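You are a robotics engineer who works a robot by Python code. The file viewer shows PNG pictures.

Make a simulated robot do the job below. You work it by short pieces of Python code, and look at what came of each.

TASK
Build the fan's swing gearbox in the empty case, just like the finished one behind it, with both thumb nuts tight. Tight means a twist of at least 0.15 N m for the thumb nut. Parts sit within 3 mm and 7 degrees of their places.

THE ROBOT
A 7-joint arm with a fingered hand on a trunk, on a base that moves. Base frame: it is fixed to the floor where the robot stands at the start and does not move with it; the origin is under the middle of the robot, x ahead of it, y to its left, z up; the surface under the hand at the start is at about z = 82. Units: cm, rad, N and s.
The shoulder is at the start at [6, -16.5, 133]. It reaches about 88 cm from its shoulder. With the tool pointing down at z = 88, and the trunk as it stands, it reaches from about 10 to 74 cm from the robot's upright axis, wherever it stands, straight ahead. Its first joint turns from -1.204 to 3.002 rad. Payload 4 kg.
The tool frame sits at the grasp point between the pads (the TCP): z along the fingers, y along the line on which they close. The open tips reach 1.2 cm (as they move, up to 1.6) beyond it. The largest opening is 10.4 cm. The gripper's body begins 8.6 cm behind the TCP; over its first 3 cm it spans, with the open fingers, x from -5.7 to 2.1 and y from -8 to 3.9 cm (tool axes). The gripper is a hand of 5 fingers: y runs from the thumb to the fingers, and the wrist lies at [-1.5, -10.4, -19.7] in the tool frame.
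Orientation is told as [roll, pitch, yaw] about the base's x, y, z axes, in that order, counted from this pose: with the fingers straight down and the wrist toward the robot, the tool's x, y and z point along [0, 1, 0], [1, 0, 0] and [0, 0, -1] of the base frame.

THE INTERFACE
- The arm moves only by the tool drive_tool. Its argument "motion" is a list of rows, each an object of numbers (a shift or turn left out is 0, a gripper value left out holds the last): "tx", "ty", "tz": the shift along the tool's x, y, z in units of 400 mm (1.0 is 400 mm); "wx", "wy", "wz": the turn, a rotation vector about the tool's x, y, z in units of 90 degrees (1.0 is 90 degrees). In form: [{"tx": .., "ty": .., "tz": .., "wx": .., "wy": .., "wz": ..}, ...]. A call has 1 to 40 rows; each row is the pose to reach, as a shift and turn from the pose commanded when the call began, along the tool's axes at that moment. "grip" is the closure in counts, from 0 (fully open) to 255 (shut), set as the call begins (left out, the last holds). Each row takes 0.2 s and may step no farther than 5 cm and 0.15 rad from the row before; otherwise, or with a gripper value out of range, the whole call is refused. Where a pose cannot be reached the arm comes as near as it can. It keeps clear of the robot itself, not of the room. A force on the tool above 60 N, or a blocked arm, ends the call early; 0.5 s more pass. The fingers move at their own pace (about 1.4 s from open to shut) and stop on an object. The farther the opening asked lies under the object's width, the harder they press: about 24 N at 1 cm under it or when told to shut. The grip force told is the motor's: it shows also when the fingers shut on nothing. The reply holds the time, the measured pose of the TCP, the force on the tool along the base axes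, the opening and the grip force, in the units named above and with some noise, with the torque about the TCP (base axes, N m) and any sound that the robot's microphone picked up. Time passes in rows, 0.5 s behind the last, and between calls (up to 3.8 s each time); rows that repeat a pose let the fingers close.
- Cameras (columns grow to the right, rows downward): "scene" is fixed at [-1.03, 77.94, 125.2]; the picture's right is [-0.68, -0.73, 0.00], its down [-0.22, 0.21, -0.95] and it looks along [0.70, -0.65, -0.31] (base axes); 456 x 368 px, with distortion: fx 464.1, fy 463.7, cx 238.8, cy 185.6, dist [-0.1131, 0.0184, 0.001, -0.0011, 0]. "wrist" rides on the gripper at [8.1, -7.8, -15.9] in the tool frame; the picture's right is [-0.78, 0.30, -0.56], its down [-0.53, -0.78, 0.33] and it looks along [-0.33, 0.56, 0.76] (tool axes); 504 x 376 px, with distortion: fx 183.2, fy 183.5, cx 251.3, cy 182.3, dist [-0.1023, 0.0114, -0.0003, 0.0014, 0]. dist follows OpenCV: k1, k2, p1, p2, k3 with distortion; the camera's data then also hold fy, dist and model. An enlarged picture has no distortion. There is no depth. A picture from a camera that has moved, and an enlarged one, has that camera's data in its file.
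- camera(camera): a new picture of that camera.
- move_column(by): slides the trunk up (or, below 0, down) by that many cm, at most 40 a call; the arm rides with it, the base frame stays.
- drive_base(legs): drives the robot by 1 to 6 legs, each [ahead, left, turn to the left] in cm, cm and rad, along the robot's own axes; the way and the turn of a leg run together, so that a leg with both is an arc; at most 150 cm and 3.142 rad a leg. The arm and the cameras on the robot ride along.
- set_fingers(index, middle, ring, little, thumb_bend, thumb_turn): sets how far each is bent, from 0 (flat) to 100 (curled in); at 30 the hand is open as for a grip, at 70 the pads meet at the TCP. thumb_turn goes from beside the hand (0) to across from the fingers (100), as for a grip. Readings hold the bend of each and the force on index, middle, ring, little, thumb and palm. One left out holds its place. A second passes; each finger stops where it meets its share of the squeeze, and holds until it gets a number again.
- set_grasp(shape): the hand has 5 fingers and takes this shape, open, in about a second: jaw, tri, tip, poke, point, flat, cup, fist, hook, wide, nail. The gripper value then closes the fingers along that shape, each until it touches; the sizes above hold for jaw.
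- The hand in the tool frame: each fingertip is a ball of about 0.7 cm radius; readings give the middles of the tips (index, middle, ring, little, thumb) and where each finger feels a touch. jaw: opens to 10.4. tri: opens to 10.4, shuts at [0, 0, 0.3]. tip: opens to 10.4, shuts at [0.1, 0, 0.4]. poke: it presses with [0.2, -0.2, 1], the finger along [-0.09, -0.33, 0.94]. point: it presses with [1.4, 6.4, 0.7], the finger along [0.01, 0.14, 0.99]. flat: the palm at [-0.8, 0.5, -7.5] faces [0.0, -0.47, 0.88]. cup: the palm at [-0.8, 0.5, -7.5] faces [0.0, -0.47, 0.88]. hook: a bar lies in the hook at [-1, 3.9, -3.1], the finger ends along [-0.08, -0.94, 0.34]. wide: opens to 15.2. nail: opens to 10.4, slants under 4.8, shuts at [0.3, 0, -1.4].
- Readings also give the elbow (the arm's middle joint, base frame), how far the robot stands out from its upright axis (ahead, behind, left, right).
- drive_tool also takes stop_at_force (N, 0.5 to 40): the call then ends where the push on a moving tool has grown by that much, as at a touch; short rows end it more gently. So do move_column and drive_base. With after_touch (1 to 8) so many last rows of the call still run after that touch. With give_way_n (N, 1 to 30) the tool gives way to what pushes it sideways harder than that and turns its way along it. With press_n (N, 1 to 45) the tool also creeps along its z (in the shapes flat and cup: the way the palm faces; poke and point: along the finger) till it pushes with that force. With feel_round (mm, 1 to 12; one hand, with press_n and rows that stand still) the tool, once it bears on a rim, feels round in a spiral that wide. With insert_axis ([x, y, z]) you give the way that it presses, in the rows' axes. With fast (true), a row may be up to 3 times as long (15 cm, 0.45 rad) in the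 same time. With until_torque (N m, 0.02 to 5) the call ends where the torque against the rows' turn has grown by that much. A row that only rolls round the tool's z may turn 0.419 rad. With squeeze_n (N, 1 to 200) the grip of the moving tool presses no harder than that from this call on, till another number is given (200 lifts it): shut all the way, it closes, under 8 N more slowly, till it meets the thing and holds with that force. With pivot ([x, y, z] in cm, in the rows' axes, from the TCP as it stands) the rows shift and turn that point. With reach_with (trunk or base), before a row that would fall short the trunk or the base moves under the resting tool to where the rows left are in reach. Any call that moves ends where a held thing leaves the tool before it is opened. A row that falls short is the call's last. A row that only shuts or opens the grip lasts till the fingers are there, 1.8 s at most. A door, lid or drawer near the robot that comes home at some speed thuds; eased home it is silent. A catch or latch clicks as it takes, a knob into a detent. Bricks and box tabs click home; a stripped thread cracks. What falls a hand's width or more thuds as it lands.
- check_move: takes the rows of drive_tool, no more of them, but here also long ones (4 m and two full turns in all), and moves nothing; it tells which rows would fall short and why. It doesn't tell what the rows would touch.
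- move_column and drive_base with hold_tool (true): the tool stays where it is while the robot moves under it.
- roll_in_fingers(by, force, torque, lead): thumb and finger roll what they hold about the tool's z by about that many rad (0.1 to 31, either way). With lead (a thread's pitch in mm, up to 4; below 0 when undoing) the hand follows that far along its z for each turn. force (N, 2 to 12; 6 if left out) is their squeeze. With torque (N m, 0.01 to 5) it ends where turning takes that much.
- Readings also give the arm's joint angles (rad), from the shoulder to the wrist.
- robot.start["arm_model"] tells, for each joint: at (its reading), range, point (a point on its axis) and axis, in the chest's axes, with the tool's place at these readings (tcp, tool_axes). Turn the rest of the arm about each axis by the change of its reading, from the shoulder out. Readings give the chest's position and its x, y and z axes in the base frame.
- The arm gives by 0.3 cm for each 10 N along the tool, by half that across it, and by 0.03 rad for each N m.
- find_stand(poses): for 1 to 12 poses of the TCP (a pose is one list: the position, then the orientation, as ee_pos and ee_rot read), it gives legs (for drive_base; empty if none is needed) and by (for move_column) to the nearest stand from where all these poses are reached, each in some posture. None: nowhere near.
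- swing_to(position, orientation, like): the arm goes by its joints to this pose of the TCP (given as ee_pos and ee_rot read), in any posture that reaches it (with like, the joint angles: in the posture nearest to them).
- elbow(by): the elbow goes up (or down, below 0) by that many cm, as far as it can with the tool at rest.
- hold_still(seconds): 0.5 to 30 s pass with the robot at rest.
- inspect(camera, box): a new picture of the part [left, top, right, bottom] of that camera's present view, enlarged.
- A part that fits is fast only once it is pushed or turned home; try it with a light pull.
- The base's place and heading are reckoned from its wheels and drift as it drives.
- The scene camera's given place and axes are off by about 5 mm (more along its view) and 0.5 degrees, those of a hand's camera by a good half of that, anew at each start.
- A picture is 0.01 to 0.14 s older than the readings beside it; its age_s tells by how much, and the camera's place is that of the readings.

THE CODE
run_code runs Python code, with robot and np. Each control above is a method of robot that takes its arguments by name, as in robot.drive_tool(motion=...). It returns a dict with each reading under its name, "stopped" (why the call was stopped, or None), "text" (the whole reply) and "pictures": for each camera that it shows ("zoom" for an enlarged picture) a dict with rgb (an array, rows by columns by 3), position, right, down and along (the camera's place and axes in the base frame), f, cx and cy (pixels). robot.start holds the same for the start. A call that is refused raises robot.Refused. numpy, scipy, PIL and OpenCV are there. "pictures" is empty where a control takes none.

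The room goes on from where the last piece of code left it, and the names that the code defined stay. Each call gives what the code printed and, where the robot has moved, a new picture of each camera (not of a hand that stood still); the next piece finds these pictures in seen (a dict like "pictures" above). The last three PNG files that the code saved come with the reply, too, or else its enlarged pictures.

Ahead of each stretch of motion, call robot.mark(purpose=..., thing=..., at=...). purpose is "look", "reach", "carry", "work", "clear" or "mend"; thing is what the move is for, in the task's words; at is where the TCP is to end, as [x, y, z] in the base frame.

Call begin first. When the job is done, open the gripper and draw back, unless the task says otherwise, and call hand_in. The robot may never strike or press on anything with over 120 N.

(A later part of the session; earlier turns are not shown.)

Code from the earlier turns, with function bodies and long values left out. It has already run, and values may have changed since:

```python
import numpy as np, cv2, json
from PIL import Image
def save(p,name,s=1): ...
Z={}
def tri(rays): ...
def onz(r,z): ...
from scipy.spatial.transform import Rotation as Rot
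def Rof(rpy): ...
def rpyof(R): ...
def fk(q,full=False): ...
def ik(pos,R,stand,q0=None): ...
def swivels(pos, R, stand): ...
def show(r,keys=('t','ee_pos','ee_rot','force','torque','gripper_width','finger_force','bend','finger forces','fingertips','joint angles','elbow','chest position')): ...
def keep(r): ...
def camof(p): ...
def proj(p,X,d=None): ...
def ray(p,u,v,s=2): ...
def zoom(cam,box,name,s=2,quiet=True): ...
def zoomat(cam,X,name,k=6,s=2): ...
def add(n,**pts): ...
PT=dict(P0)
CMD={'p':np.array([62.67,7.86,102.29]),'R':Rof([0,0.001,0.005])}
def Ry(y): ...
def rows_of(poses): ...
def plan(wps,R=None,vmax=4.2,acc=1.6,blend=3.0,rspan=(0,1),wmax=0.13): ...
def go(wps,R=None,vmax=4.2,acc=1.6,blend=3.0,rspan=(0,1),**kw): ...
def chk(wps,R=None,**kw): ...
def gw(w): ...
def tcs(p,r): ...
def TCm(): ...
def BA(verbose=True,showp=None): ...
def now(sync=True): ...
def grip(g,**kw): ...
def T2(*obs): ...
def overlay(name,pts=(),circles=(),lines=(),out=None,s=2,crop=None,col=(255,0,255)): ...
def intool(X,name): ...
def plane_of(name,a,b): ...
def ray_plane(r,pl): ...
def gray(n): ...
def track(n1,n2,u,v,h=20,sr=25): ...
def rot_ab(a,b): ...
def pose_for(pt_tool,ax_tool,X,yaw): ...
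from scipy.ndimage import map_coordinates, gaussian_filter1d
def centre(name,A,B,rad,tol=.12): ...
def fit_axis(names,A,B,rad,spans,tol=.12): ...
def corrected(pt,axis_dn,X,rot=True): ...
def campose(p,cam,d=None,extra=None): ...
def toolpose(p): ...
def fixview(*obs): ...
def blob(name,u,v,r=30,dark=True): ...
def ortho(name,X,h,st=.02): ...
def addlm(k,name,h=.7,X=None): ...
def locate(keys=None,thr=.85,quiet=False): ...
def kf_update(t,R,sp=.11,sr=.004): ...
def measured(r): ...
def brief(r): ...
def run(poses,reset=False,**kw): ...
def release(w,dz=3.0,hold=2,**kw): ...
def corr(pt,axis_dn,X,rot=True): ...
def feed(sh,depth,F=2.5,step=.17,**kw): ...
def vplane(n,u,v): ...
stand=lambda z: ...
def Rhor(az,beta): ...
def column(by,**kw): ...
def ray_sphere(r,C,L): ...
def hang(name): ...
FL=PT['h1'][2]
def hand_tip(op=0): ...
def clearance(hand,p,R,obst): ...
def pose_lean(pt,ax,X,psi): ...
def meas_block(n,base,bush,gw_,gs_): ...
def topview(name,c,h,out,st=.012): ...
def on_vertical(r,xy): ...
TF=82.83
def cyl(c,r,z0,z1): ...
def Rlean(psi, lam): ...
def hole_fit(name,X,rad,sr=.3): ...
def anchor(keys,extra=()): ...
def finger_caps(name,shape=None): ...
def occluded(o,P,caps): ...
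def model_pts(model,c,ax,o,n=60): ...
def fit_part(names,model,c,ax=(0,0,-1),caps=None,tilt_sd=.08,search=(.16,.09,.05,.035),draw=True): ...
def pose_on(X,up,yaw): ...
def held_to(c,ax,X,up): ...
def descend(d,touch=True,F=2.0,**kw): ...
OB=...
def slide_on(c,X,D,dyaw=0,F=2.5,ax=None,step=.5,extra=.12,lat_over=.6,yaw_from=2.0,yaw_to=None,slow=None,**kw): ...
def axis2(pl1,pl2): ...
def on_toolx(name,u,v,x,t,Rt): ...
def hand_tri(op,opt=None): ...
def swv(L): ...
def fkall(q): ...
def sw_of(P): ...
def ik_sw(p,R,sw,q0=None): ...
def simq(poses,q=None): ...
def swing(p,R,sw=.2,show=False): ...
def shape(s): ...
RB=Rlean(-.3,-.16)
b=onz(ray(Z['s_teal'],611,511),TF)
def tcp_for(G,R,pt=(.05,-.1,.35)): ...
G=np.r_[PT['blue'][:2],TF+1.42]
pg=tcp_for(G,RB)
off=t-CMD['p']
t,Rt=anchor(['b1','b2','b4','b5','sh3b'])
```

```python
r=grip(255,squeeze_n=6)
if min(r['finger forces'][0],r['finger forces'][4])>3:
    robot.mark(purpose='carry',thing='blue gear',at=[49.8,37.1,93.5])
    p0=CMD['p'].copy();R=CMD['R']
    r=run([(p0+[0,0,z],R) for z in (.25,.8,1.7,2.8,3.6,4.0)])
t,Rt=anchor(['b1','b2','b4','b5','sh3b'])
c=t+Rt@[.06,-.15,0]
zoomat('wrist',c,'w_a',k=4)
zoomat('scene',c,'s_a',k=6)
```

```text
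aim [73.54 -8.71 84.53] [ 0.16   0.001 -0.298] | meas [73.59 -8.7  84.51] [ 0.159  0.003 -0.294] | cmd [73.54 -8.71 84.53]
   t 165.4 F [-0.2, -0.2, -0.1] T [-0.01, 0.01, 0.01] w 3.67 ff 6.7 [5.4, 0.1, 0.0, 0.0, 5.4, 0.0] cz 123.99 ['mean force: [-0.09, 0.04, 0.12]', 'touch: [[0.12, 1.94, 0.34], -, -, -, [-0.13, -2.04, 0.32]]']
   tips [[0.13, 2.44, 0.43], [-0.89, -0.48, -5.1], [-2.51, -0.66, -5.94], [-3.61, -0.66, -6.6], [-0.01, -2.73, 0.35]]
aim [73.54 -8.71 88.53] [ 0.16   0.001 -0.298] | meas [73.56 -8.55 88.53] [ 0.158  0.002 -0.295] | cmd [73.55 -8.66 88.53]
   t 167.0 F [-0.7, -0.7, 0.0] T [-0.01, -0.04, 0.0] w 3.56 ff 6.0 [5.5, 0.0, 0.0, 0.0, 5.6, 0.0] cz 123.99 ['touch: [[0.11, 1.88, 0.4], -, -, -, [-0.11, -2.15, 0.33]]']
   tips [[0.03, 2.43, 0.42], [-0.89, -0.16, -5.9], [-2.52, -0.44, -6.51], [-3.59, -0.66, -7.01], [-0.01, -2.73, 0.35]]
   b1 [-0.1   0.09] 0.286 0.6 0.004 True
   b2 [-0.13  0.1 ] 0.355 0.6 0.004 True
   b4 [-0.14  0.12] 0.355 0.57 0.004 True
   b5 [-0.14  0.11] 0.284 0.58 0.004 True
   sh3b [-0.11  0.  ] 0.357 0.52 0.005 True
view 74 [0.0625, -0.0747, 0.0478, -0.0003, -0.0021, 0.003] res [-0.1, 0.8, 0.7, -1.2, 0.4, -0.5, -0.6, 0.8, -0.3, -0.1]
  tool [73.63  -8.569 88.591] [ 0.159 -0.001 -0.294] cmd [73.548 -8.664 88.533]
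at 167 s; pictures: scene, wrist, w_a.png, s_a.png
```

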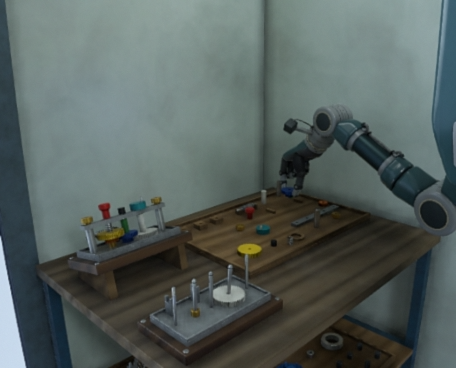

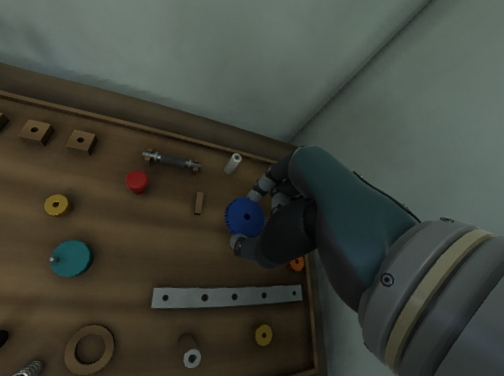

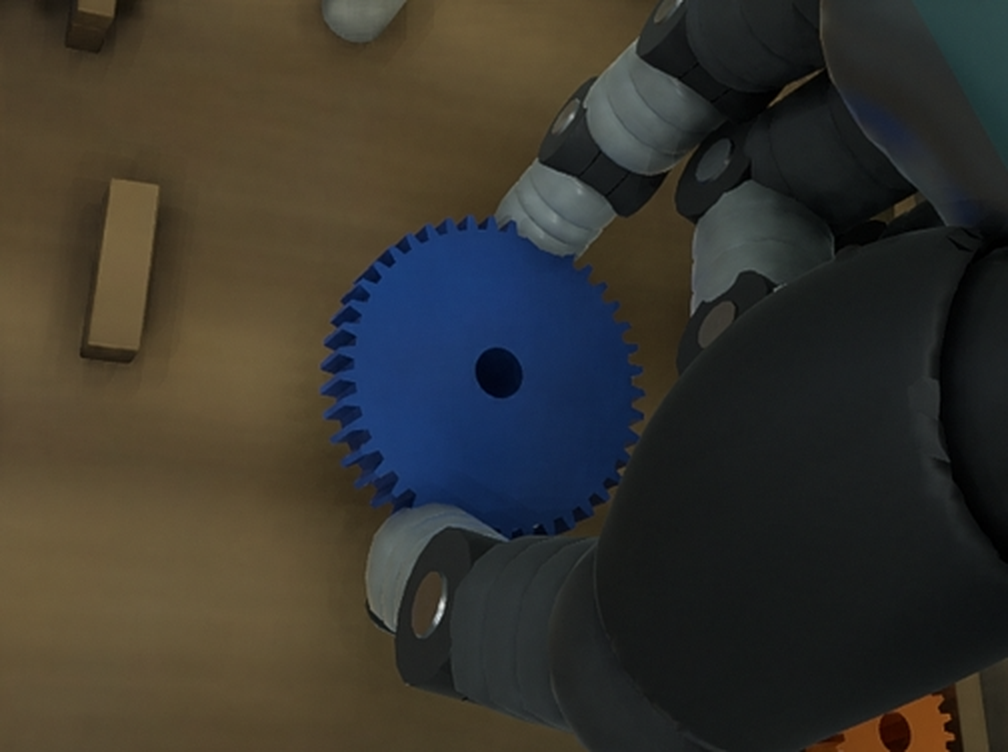

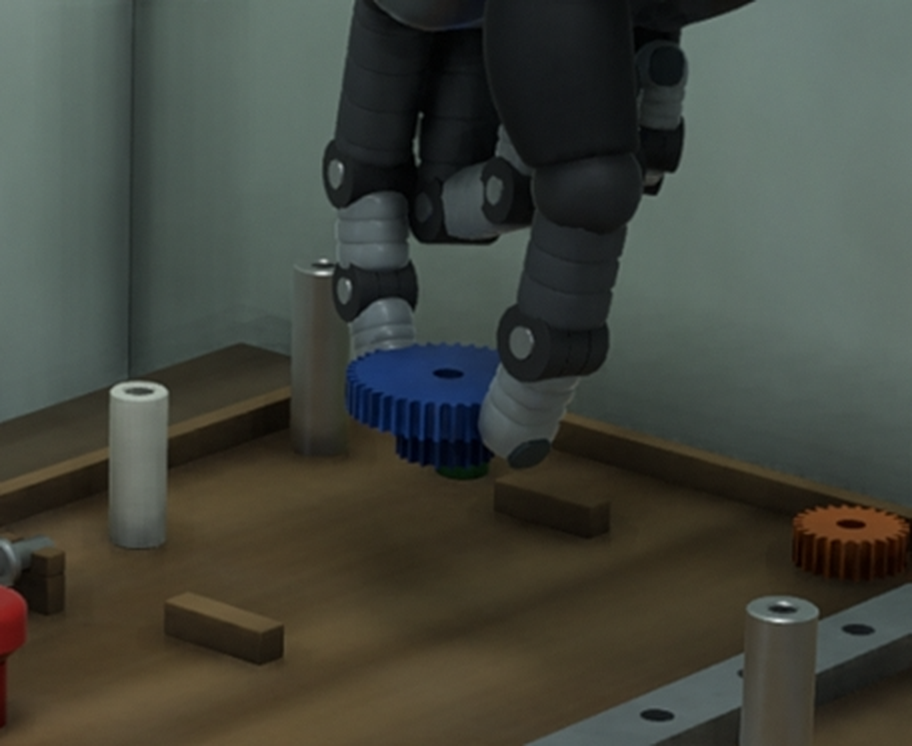

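```python
from scipy.optimize import minimize
from scipy.ndimage import gaussian_filter1d
def gear_fit(names,N,c,ax=(0,0,-1),caps=None,draw=True,bore=.334,ph0=None,wts=None):
    rp=N*.05;c=np.array(c,float);ax0=np.array(ax,float)/np.linalg.norm(ax);caps=finger_caps(names[0]) if caps is None else caps
    th=np.arange(N*8)*2*np.pi/(N*8);rs=rp+np.array([-.08,-.04,0,.04]);hw=np.array([.098,.083,.068,.053])
    ims={n:cv2.GaussianBlur(np.sqrt(np.asarray(Z[n]['rgb']).astype(np.float32).sum(2)),(0,0),.8) for n in names}
    def frame(x):
        a=Rot.from_rotvec([x[3],x[4],0]).as_matrix()@ax0;Q=rot_ab([0,0,-1],a);return a,Q[:,0],Q[:,1]
    def ring(x,r,t): a,e1,e2=frame(x);return x[:3]+r*(np.outer(np.cos(t),e1)+np.outer(np.sin(t),e2))
    def samp(n,P): q=proj(Z[n],P)-.5;return map_coordinates(ims[n],[q[:,1],q[:,0]],order=1,mode='nearest')
    x0=np.r_[c,0,0,0];vis={}
    for n in names:
        o,_=campose(Z[n],Z[n]['cam']);P=ring(x0,rp,th);v=~occluded(o,P,[(a,b,r+.1) for a,b,r in caps]);vis[n]=gaussian_filter1d(v.astype(float),3,mode='wrap')**4
    tb=np.linspace(0,2*np.pi,40,endpoint=False)
    def score(x,det=False):
        s=0;out=[]
        for n in names:
            I=np.array([samp(n,ring(x,r,th+x[5])) for r in rs]);I=I-gaussian_filter1d(I,5,axis=1,mode='wrap')
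            nr=np.sqrt(gaussian_filter1d((I**2).mean(0),8,mode='wrap')+.02);k=(I.mean(0)/nr*np.cos(N*th)*vis[n]).sum()/len(th)
            b=0
            if bore:
                d=samp(n,ring(x,bore+.03,tb))-samp(n,ring(x,bore-.03,tb));b=np.mean(np.tanh(d/1.5))*.25
            s+=k+b;out+=[round(k,2),round(b,2)]
        return out if det else -s+(x[3]**2+x[4]**2)*.3
    best=None;sc=np.array([.03,.03,.03,.03,.03,.06/rp])
    for ph in (np.arange(4)/4*2*np.pi/N if ph0 is None else [ph0]):
        for tl in ([0,0],[.06,0],[-.06,0],[0,.06],[0,-.06]):
            xi=np.r_[c,tl,ph];f=minimize(lambda z:score(xi+z*sc),np.zeros(6),method='Nelder-Mead',options=dict(initial_simplex=np.vstack([np.zeros(6),np.eye(6)]),maxfev=260,xatol=.05,fatol=1e-4))
            if best is None or f.fun<best[0]: best=(f.fun,xi+f.x*sc)
    xi=best[1];f=minimize(lambda z:score(xi+z*sc),np.zeros(6),method='Nelder-Mead',options=dict(initial_simplex=np.vstack([np.zeros(6),np.eye(6)*.5]),maxfev=800,xatol=.02,fatol=1e-5));x=xi+f.x*sc
    a,e1,e2=frame(x);ph=x[5]%(2*np.pi/N)
    print('  gear',x[:3].round(3),'axis',a.round(3),'tilt',np.degrees(np.arccos(-a[2])).round(1),'phase',round(ph,4),'score',score(x,True))
    if draw:
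        for n in names:
            p=Z[n];im=np.array(Image.fromarray(np.asarray(p['rgb']).astype(np.uint8)).resize((p['rgb'].shape[1]*2,p['rgb'].shape[0]*2),Image.LANCZOS))
            for q in np.vstack([proj(p,ring(x,rp+.02,np.arange(N)*2*np.pi/N+ph)),proj(p,ring(x,.334,tb))])*2: cv2.circle(im,(int(q[0]),int(q[1])),1,(255,0,255),-1)
            Image.fromarray(im).save(n+'.png')
    return x[:3],a,ph
X,e=T2(('w_a',499,373),('s_a',448,373));print(X,e)
import time;t0=time.time()
c,ax,ph=gear_fit(['w_a','s_a'],42,X);print(time.time()-t0,intool(c,'w_a'),Rt.T@ax)
```

```text
[73.52  -8.42  88.655] [0.011 0.011]
  gear [73.468 -8.425 88.644] axis [-0.004  0.001 -1.   ] tilt 0.2 phase 0.0742 score [np.float64(0.26), np.float32(0.22), np.float64(0.2), np.float32(0.18)]
32.995073318481445 [ 0.098 -0.197 -0.038] [-0.158 -0.005  0.987]
at 167 s; pictures: w_a.png, s_a.png
```

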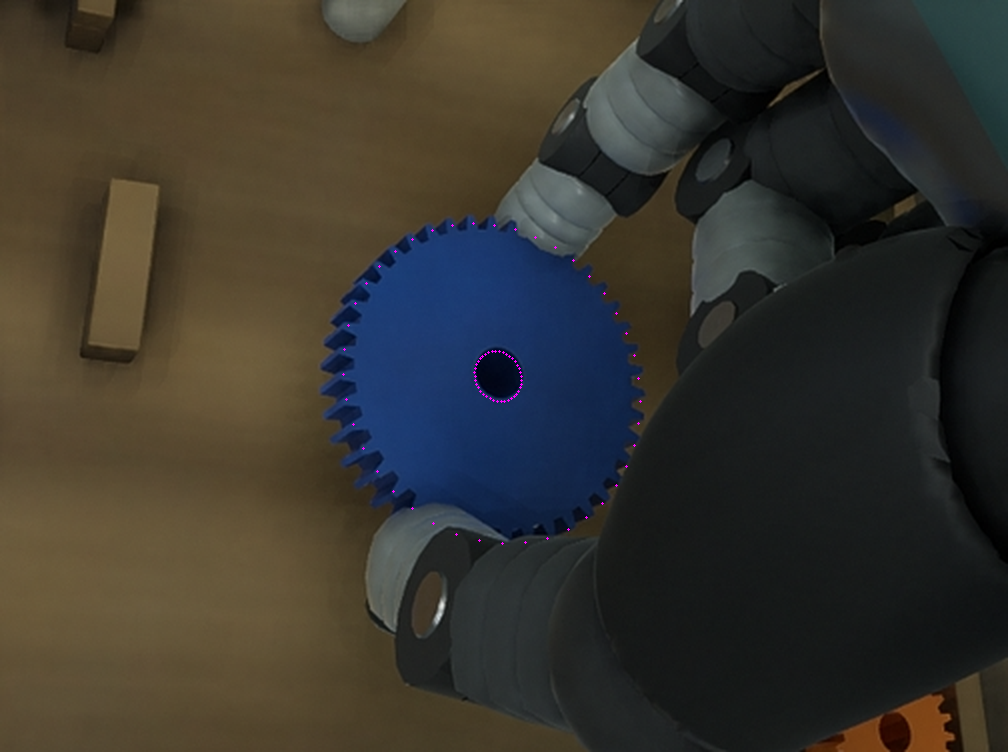

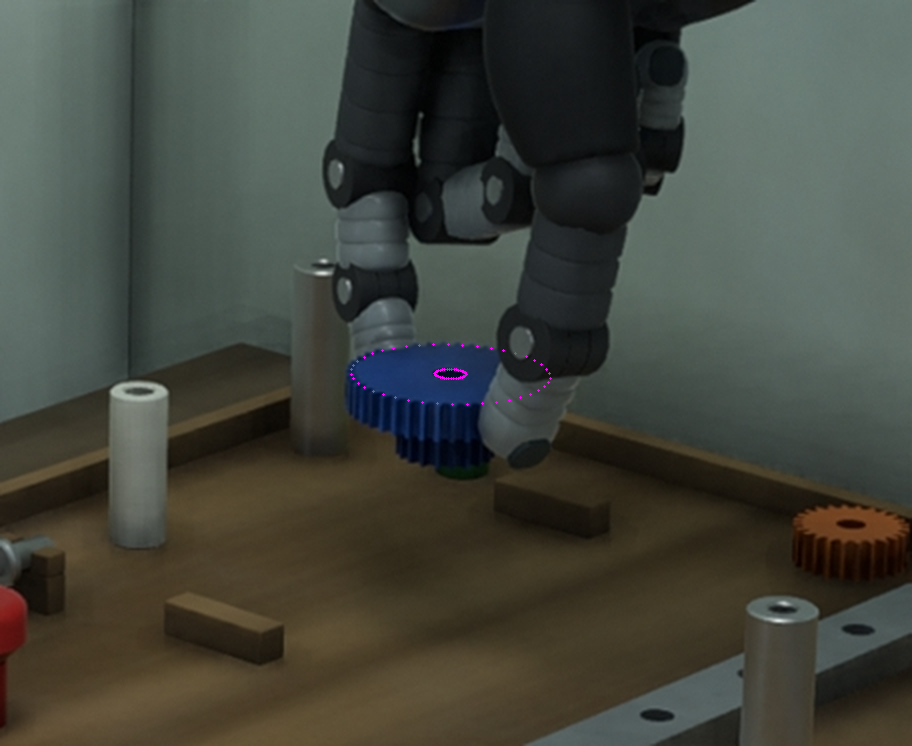

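```python
HELD=dict(c=intool(X,'w_a'),ax=Rt.T@np.array([0,0,-1.]),h=1.8)
def carry(X,yaw,via,gap=0,up=(0,0,1),check=True,vmax=4.2,acc=1.3,rspan=(.05,.9),rise=1.5,**kw):
    p,R=pose_on(np.array(X)+[0,0,gap],up,yaw)
    ps=plan(list(via)+[p+[0,0,rise],p],R,vmax=vmax,acc=acc,blend=[5]*len(via)+[rise*.9],rspan=rspan)
    qs=simq(ps[::2]+ps[-1:]);el=np.array([fkall(q)[0][3] for q in qs]);print('rows',len(ps),'elbow y min',el[:,1].min().round(1),'z min',el[:,2].min().round(1),'q end',qs[-1].round(2))
    if check:
        print(robot.check_move(motion=rows_of(ps))['text']);return
    return run(ps,**kw)
carry(PT['h2'],.76,[[72,-6,92.5],[58,22,95.3]],gap=7.1)
```

```text
rows 17 elbow y min -8.5 z min 92.7 q end [ 0.33 -0.19 -0.78  1.93  0.18 -1.63  0.19]
every row is in reach
fingertips at the last pose, as now bent (base frame): [[51.6, 38.8, 93.0], [51.0, 35.7, 99.1], [51.9, 34.2, 99.5], [52.7, 33.3, 99.8], [47.9, 35.3, 93.1]]
at 167 s; pictures: scene, wrist
```

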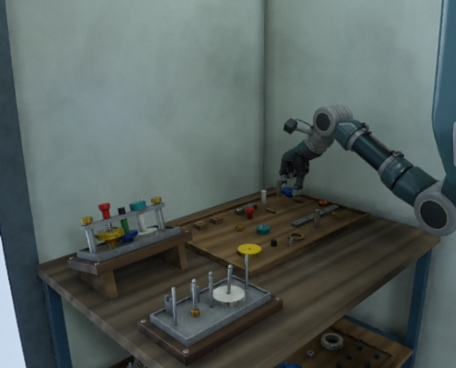

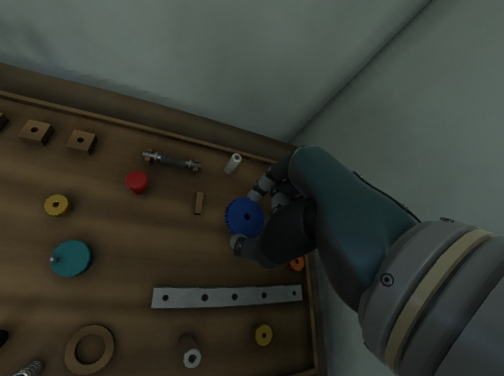

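```python
robot.mark(purpose='carry',thing='blue gear',at=[49.8,37.1,93.5])
r=carry(PT['h2'],.76,[[72,-6,92.5],[58,22,95.3]],gap=7.1,check=False)
print(r['elbow'])
SCR=['screwNL','screwNR','screwFL']
t,Rt=locate(SCR,thr=.8)
c=t+Rt@HELD['c']
zoomat('wrist',c+[0,0,-1],'w_a',k=4)
zoomat('scene',c+[0,0,-2],'s_a',k=6)
```

```text
rows 17 elbow y min -8.5 z min 92.7 q end [ 0.33 -0.19 -0.78  1.93  0.18 -1.63  0.19]
aim [49.8  37.1  93.42] [ 0.158 -0.001  0.76 ] | meas [49.9  37.19 93.39] [0.158 0.    0.756] | cmd [49.88 37.16 93.4 ]
   t 171.3 F [-0.2, -0.7, 0.2] T [-0.02, 0.0, 0.01] w 3.59 ff 6.0 [5.6, 0.0, 0.0, 0.1, 5.6, 0.0] cz 124.02 ['touch: [[0.12, 1.92, 0.39], -, -, -, [-0.14, -2.12, 0.28]]']
   tips [[-0.03, 2.29, 0.4], [-0.89, -0.16, -5.9], [-2.5, -0.48, -6.63], [-3.59, -0.66, -7.01], [0.01, -2.6, 0.22]]
[38.48, -0.56, 97.62]
  used ['screwNL', 'screwNR', 'screwFL'] view 75 [-0.0621, -0.0698, 0.1219, -0.0012, -0.0004, 0.001] res [-0.7, 0.6, 0.1, 0.3, 0.7, -0.8]
  tool [49.902 37.147 93.455] [0.158 0.001 0.756]
at 171 s; pictures: scene, wrist, w_a.png, s_a.png
```

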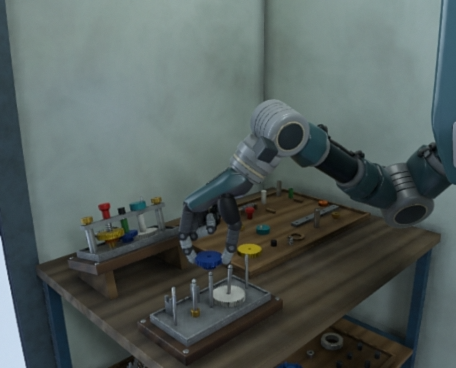

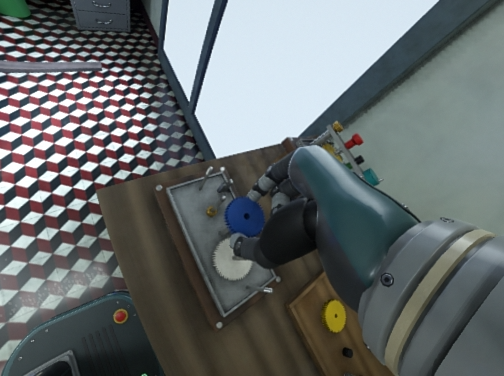

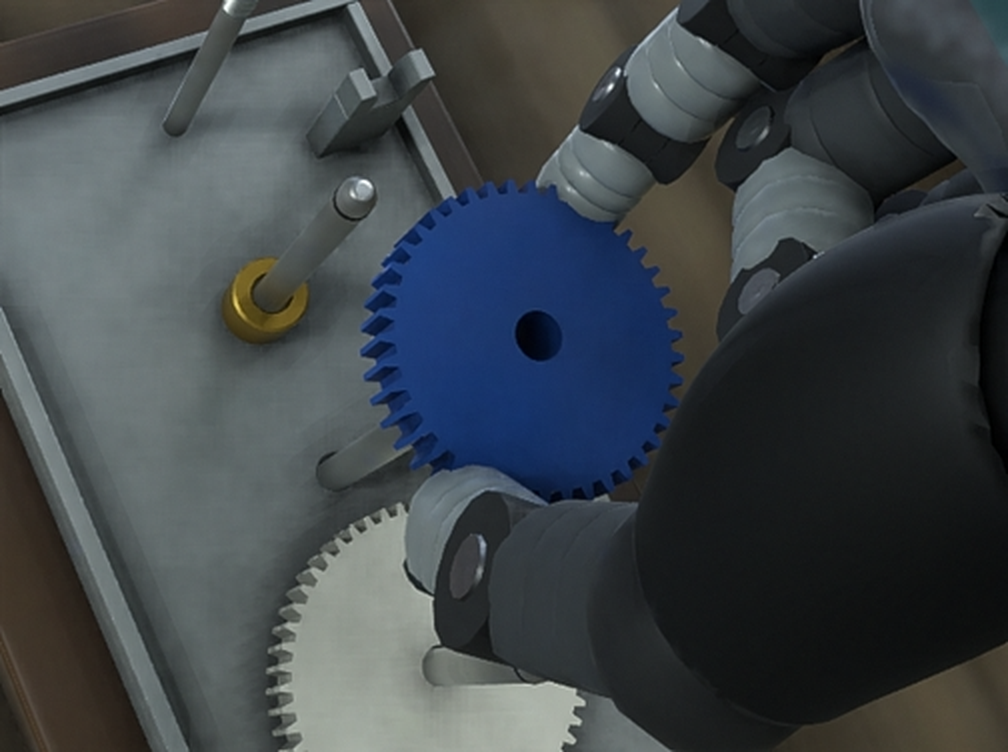

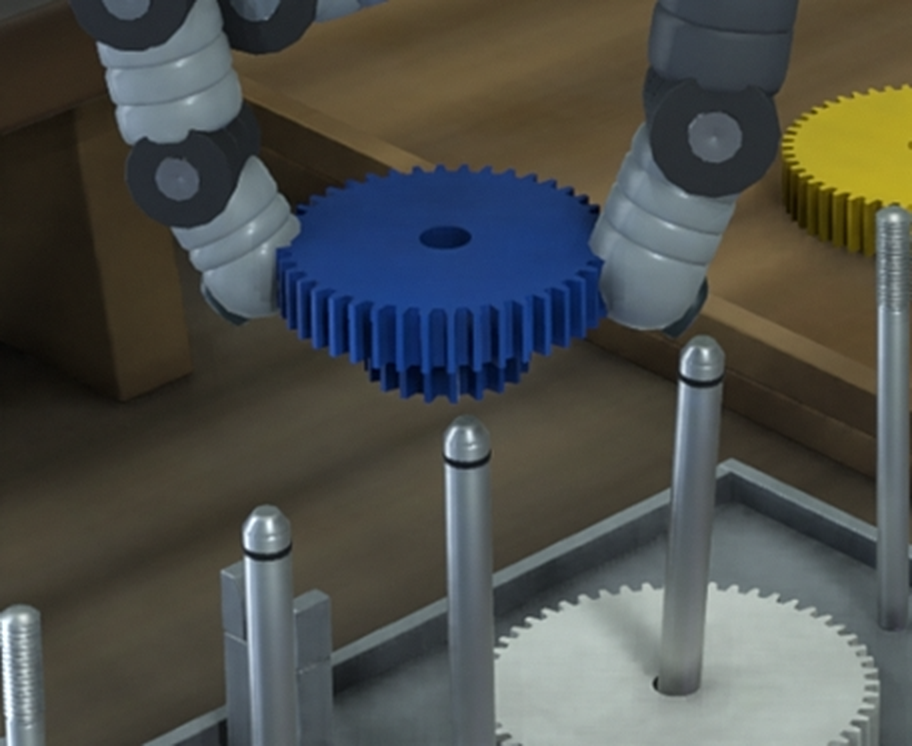

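```python
X,e=T2(('w_a',538.5,335.5),('s_a',445.5,237));print(X,e,intool(X,'w_a'))
c,ax,ph=gear_fit(['w_a','s_a'],42,X,ph0=None,draw=False);print(intool(c,'w_a'),Rt.T@ax)
zoomat('scene',c+[0,0,-1.4],'s_b',k=12,s=2)
zoomat('scene',PT['h3']+[0,0,.9],'s_w',k=6,s=0);zoomat('wrist',PT['h3']+[0,0,.9],'w_w',k=6,s=0)
cw,aw,phw=gear_fit(['w_w','s_w'],54,PT['h3']+[-.08,-.04,.9],bore=0)
```

```text
[49.731 37.175 93.528] [0.003 0.003] [ 0.148 -0.105 -0.051]
  gear [49.739 37.212 93.537] axis [ 0.015  0.009 -1.   ] tilt 1.0 phase 0.1201 score [np.float64(0.28), np.float32(0.23), np.float64(0.32), np.float32(0.21)]
[ 0.17  -0.074 -0.056] [-0.161  0.018  0.987]
  gear [49.724 33.324 85.488] axis [-0. -0. -1.] tilt 0.0 phase 0.0226 score [np.float64(0.37), 0, np.float64(0.57), 0]
at 171 s; pictures: s_b.png, w_w.png, s_w.png
```

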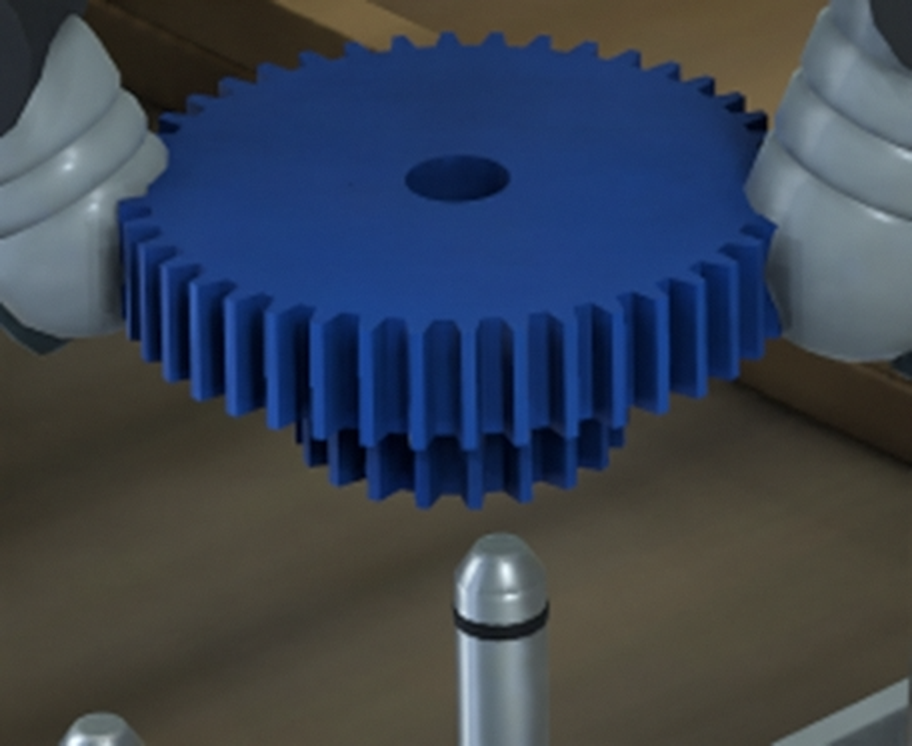

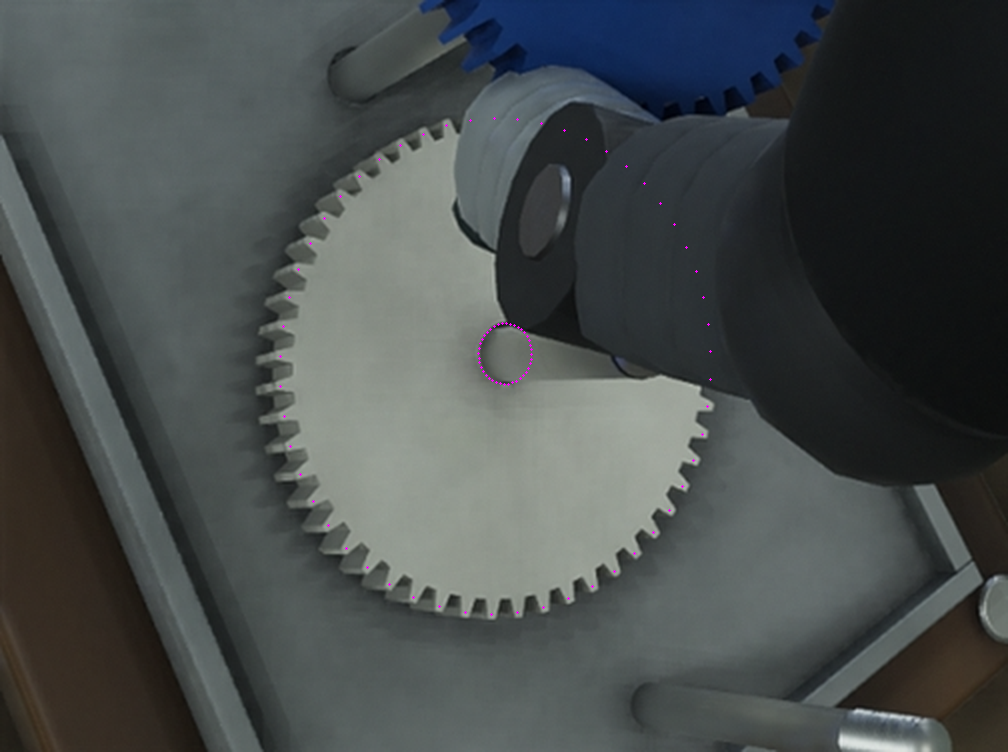

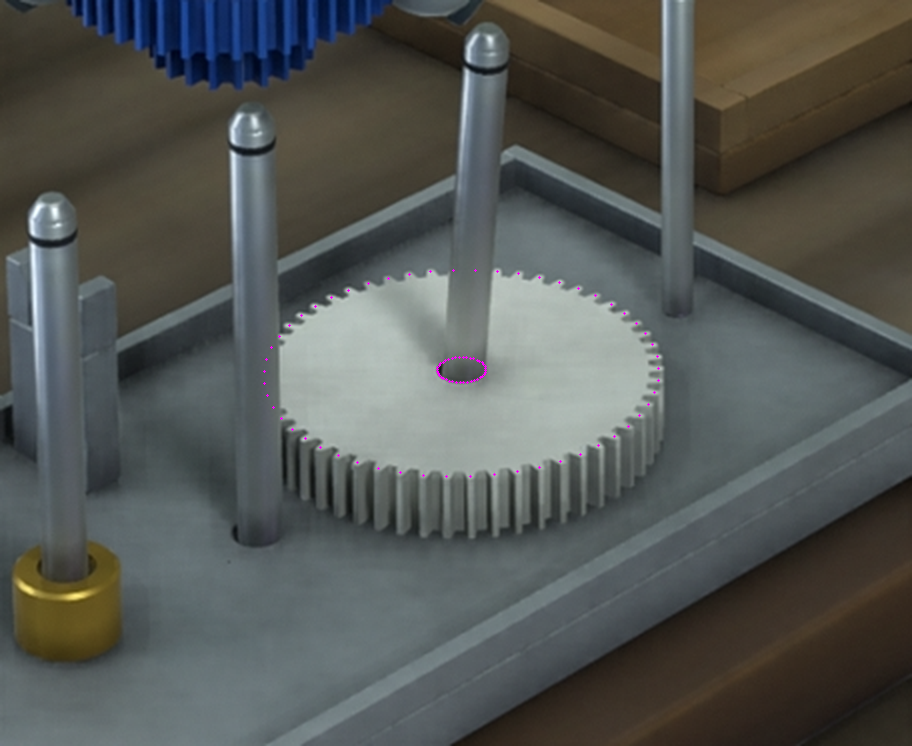

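```python
cb=(X+c)/2;cbot=cb+ax*1.8
an=[]
for u,v in [(337,484),(375,499),(423,507),(474,509),(525,502),(570,488),(603,469)]:
    P=onz(ray(Z['s_b'],u,v),cbot[2])-cbot;o,d=ray(Z['s_b'],u,v)
    # meet the ray with the tip circle in plan
    dd=d[:2]/np.linalg.norm(d[:2]);m=o[:2]-cbot[:2];b_=m@dd;tt=-b_-np.sqrt(b_*b_-(m@m-1.08**2));q=m+dd*tt
    an.append(np.arctan2(q[1],q[0]));print(np.degrees(an[-1]).round(1),np.degrees(np.arctan2(P[1],P[0])).round(1),np.linalg.norm(P[:2]).round(2))
php=np.angle(np.exp(1j*20*np.array(an)).mean())/20;print('pinion phase',np.degrees(php),'upper',np.degrees(ph))
def mesh_turn(cA,NA,phA,cB,NB,phB):
    """turn of B (ccw +) that puts its tooth into a gap of A"""
    al=np.arctan2(cB[1]-cA[1],cB[0]-cA[0]);sA=NA*.05*(phA+np.pi/NA-al);sB=-NB*.05*(phB-al-np.pi)
    pit=np.pi*.1;ds=(sA-sB+pit/2)%pit-pit/2;return -ds/(NB*.05),2*np.pi/NB
dy,per=mesh_turn(cw,54,phw,PT['h2']+[-.04,-.02,0],20,php);print('turn',dy,per)
OB['h3']=(PT['h3']+[-.5,-.1,0],.45,FL+6.3);OB['white']=(cw,2.6,FL+.9)
for d_ in (dy,dy-np.sign(dy)*per):
    Q=Rot.from_rotvec([0,0,d_]).as_matrix()
    for zb in (.25,):
        p=PT['h2']+[0,0,1.8+zb]+Q@(t-cb)
        for op in (1.65,2.1): print(round(.756+d_,2),op,{k:clearance({k:v},p,Q@Rt,OB) for k,v in hand_tip(op).items()})
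```

```text
95.7 93.3 1.04
112.0 111.4 1.06
129.5 129.4 1.07
146.8 146.7 1.1
164.8 164.0 1.12
-176.8 -178.7 1.12
-158.4 -162.0 1.12
pinion phase 3.643956893894209 upper 6.878518131218652
turn 0.022557755371233945 0.3141592653589793
0.78 1.65 {'index': (0.29, 'index', 'fRf'), 'thumb': (0.07, 'thumb', 'white'), 'middle': (0.53, 'middle', 'h2'), 'ring': (1.72, 'ring', 'h3'), 'little': (2.57, 'little', 'h3')}
0.78 2.1 {'index': (0.46, 'index', 'fRf'), 'thumb': (0.08, 'thumb', 'white'), 'middle': (0.53, 'middle', 'h2'), 'ring': (1.72, 'ring', 'h3'), 'little': (2.57, 'little', 'h3')}
0.46 1.65 {'index': (-0.5, 'index', 'fRf'), 'thumb': (0.44, 'thumb', 'white'), 'middle': (0.53, 'middle', 'h2'), 'ring': (0.7, 'ring', 'h3'), 'little': (1.42, 'little', 'h3')}
0.46 2.1 {'index': (-0.28, 'index', 'fRf'), 'thumb': (0.56, 'thumb', 'white'), 'middle': (0.53, 'middle', 'h2'), 'ring': (0.7, 'ring', 'h3'), 'little': (1.42, 'little', 'h3')}
at 171 s; pictures: none, as the robot has not moved
```

```python
HELD['c']=intool(cb,'w_a');HELD['ax']=Rt.T@ax
robot.mark(purpose='carry',thing='blue gear',at=[49.75,37.05,86.8])
r=slide_on(cb,PT['h2']+[-.06,-.02,0],cb[2]-1.8-FL-1.15,dyaw=dy,F=2.2,ax=ax,extra=0,step=.55)
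print(r['stopped'])
t,Rt=locate(SCR,thr=.8)
c=t+Rt@HELD['c'];print(c-PT['h2'])
zoomat('wrist',c,'w_a',k=4)
zoomat('scene',c+[0,0,.5],'s_a',k=6)
```

```text
aim [49.7  37.02 87.45] [0.162 0.017 0.781] | meas [49.69 37.   87.47] [0.163 0.017 0.783] | cmd [49.69 37.01 87.46]
   t 175.2 F [0.3, 0.2, 0.2] T [0.02, -0.01, -0.02] w 3.6 ff 5.9 [6.0, 0.1, 0.0, 0.0, 5.2, 0.0] cz 124.02 ['touch: [[0.11, 1.85, 0.44], -, -, -, [-0.07, -2.13, 0.26]]']
   tips [[-0.04, 2.4, 0.42], [-0.89, -0.16, -5.9], [-2.5, -0.48, -6.63], [-3.59, -0.66, -7.01], [0.01, -2.6, 0.22]]
None
  used ['screwNL', 'screwNR', 'screwFL'] view 76 [0.0081, -0.0462, 0.0836, -0.0011, -0.0015, 0.0007] res [0.7, 0.3, 0.0, 0.4, -0.6, -0.9]
  tool [49.647 36.945 87.507] [0.161 0.016 0.784]
[-0.135 -0.089  3.003]
at 175 s; pictures: scene, wrist, w_a.png, s_a.png
```

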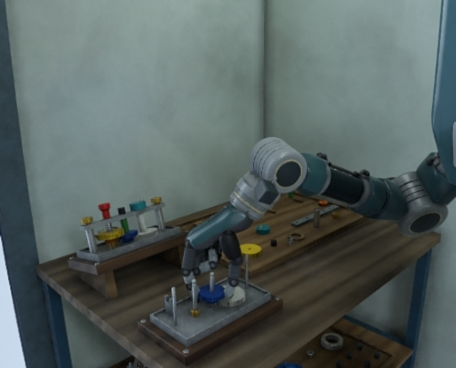

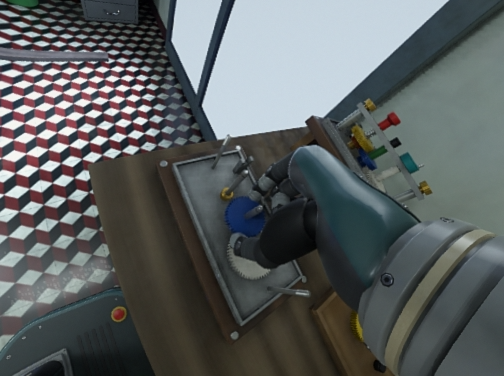

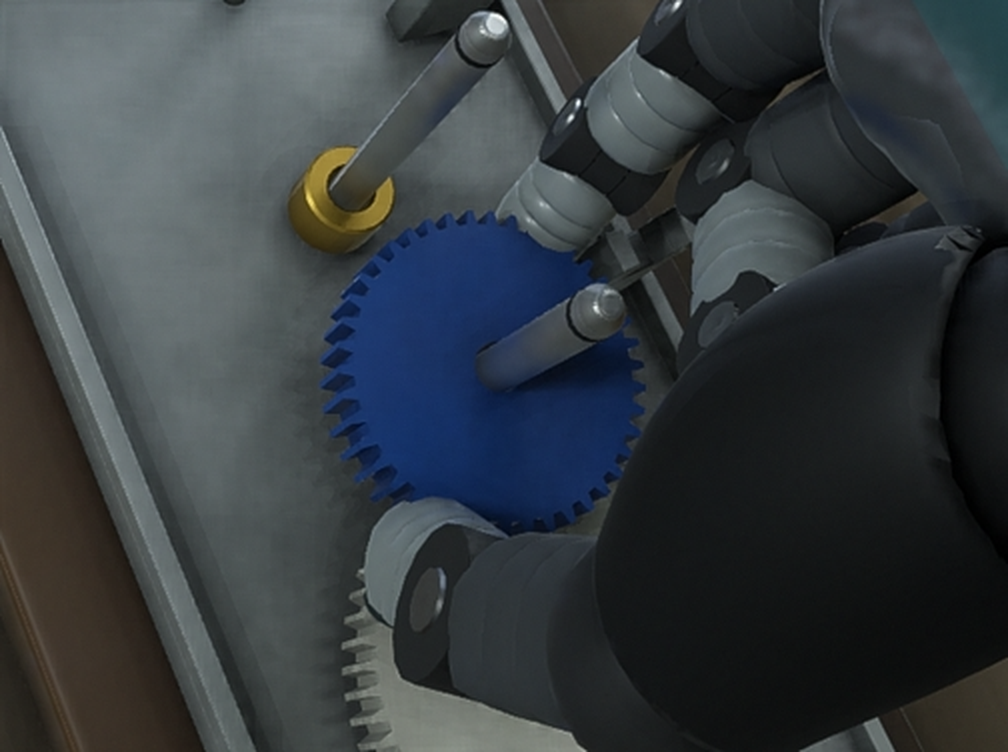

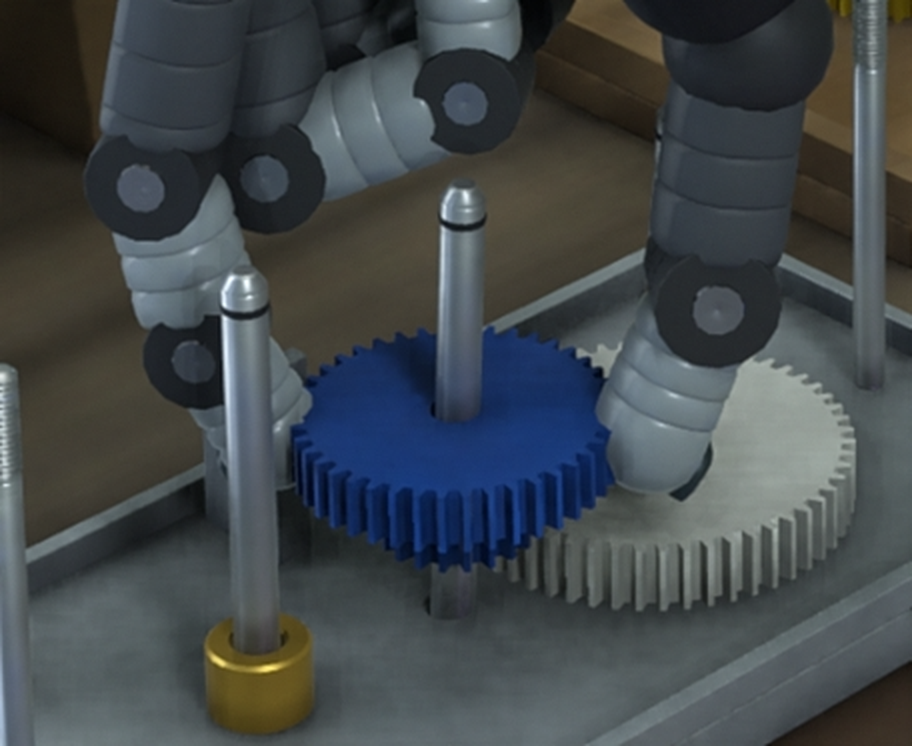

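```python
c1,ax1,ph1=gear_fit(['w_a','s_a'],42,c,bore=0,draw=False);print(c1-PT['h2'])
print('top',T2(('w_a',604,305),('s_a',461,184))[0]-PT['h2'])
dph=(ph1-ph-dy+np.pi/42)%(2*np.pi/42)-np.pi/42;print('phase slip',dph)
print(mesh_turn(cw,54,phw,PT['h2']+[-.03,0,0],20,php+dy+dph))
```

```text
gear [49.454 36.935 87.551] axis [-0.009 -0.02  -1.   ] tilt 1.2 phase 0.0964 score [np.float64(0.29), 0, np.float64(0.27), 0]
[-0.161 -0.142  2.967]
top [-0.32  -0.155  6.314]
phase slip -0.04620162751115055
(np.float64(0.035573871040557314), 0.3141592653589793)
at 175 s; pictures: none, as the robot has not moved
```

```python
p0=CMD['p'].copy();R=CMD['R'];sh=np.array([.12,.08,0])
r=run([(p0+sh*.8+[0,0,-.03],R),(p0+sh+[0,0,-.15],R)]+[(p0+sh+[0,0,-z],R) for z in (.3,.45,.6,.75)],stop_at_force=1.8)
print(r['stopped'])
t,Rt=locate(SCR,thr=.8)
c=t+Rt@HELD['c'];print(c-PT['h2'])
zoomat('wrist',c,'w_a',k=4)
zoomat('scene',c+[0,0,1.2],'s_a',k=6)
```

```text
aim [49.81 37.09 86.71] [0.162 0.017 0.781] | meas [49.88 37.11 86.7 ] [0.162 0.018 0.782] | cmd [49.81 37.09 86.71]
   t 176.8 F [0.0, 0.4, 0.2] T [0.04, 0.0, -0.01] w 3.6 ff 5.9 [5.6, 0.0, 0.1, 0.0, 5.5, 0.0] cz 124.02 ['touch: [[0.12, 1.91, 0.39], -, -, -, [-0.15, -2.07, 0.3]]']
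   tips [[-0.04, 2.4, 0.42], [-0.89, -0.16, -5.9], [-2.5, -0.48, -6.63], [-3.59, -0.66, -7.01], [0.01, -2.6, 0.22]]
None
  used ['screwNL', 'screwNR', 'screwFL'] view 77 [-0.0356, -0.0181, 0.0667, -0.0007, -0.0003, 0.0018] res [0.5, 0.3, 0.0, 0.4, -0.7, -0.9]
  tool [49.836 37.076 86.755] [0.162 0.018 0.784]
[0.054 0.041 2.251]
at 177 s; pictures: scene, wrist, w_a.png, s_a.png
```

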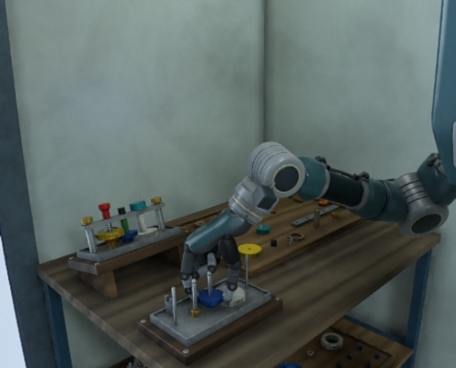

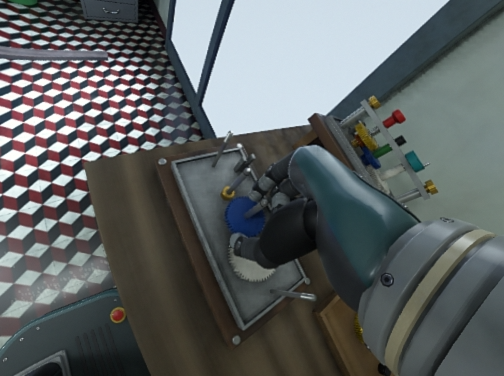

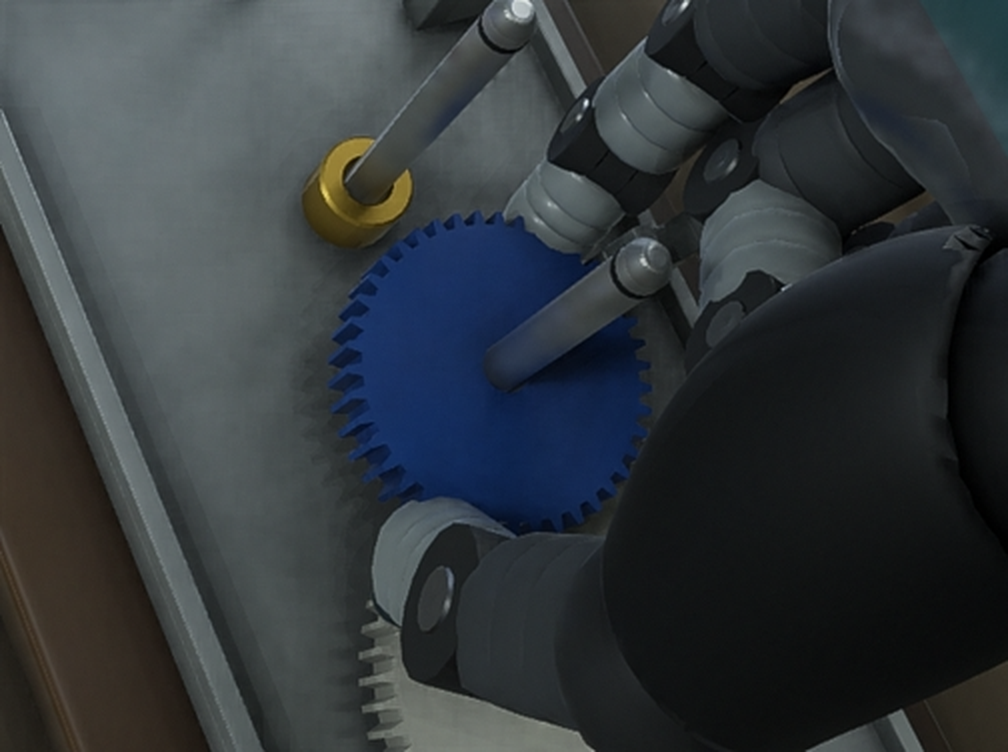

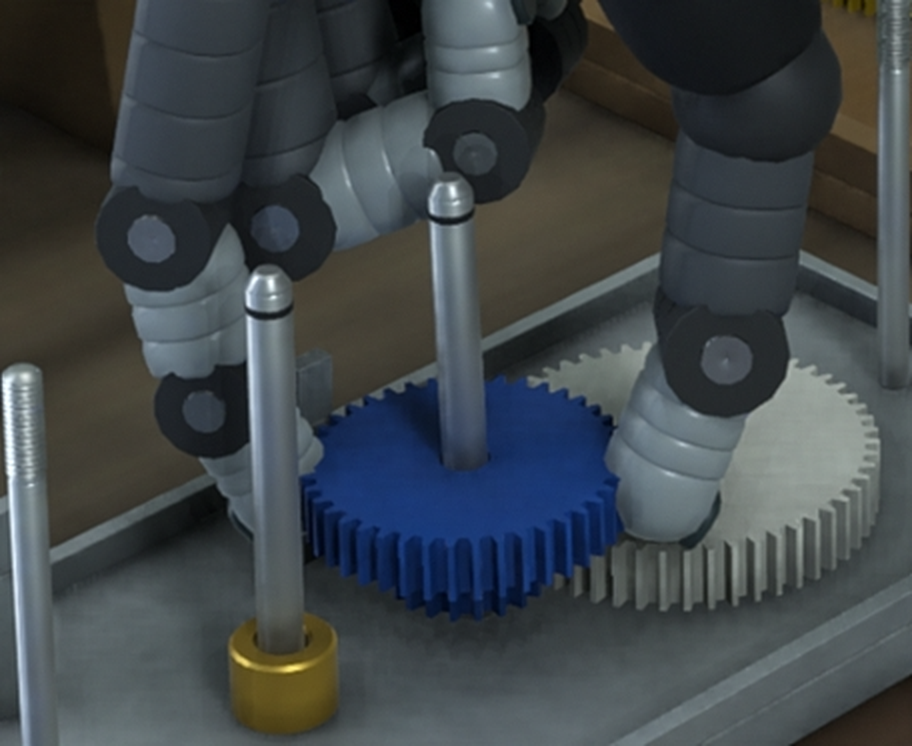

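```python
robot.mark(purpose='clear',thing='blue gear',at=[49.8,37.1,94])
p0=CMD['p'].copy();R=CMD['R']
ps=[(p0+[-.02,-.02,-.04],R),(p0+[-.03,-.02,-.04],R)]+[(p0+[-.03,-.02,z],R) for z in (.3,1.2,2.7,4.5,6.1,7.0,7.4)]
r=run(ps,grip=gw(4.7),squeeze_n=20)
t,Rt=locate(SCR,thr=.8)
zoomat('wrist',PT['h2']+[0,0,2],'w_a',k=4)
zoomat('scene',PT['h2']+[0,0,2.5],'s_a',k=5)
```

```text
aim [49.78 37.07 94.11] [0.162 0.017 0.781] | meas [49.86 37.17 94.22] [0.162 0.016 0.782] | cmd [49.8  37.1  94.14]
   t 179.9 F [0.2, 0.5, 0.2] T [0.01, 0.02, 0.03] w 4.65 ff 0.0 [0.0, 0.0, 0.1, 0.1, 0.0, 0.1] cz 124.02 []
   tips [[0.06, 3.03, 0.4], [-0.87, -0.4, -4.81], [-2.52, -0.71, -5.55], [-3.61, -0.73, -6.27], [0.0, -3.22, 0.25]]
  used ['screwNL', 'screwNR', 'screwFL'] view 78 [-0.0115, -0.0696, 0.0247, -0.0023, 0.0, 0.0011] res [-0.4, 0.2, 0.3, 0.0, 0.2, -0.0]
  tool [49.797 37.088 94.225] [0.161 0.018 0.783]
at 180 s; pictures: scene, wrist, w_a.png, s_a.png
```

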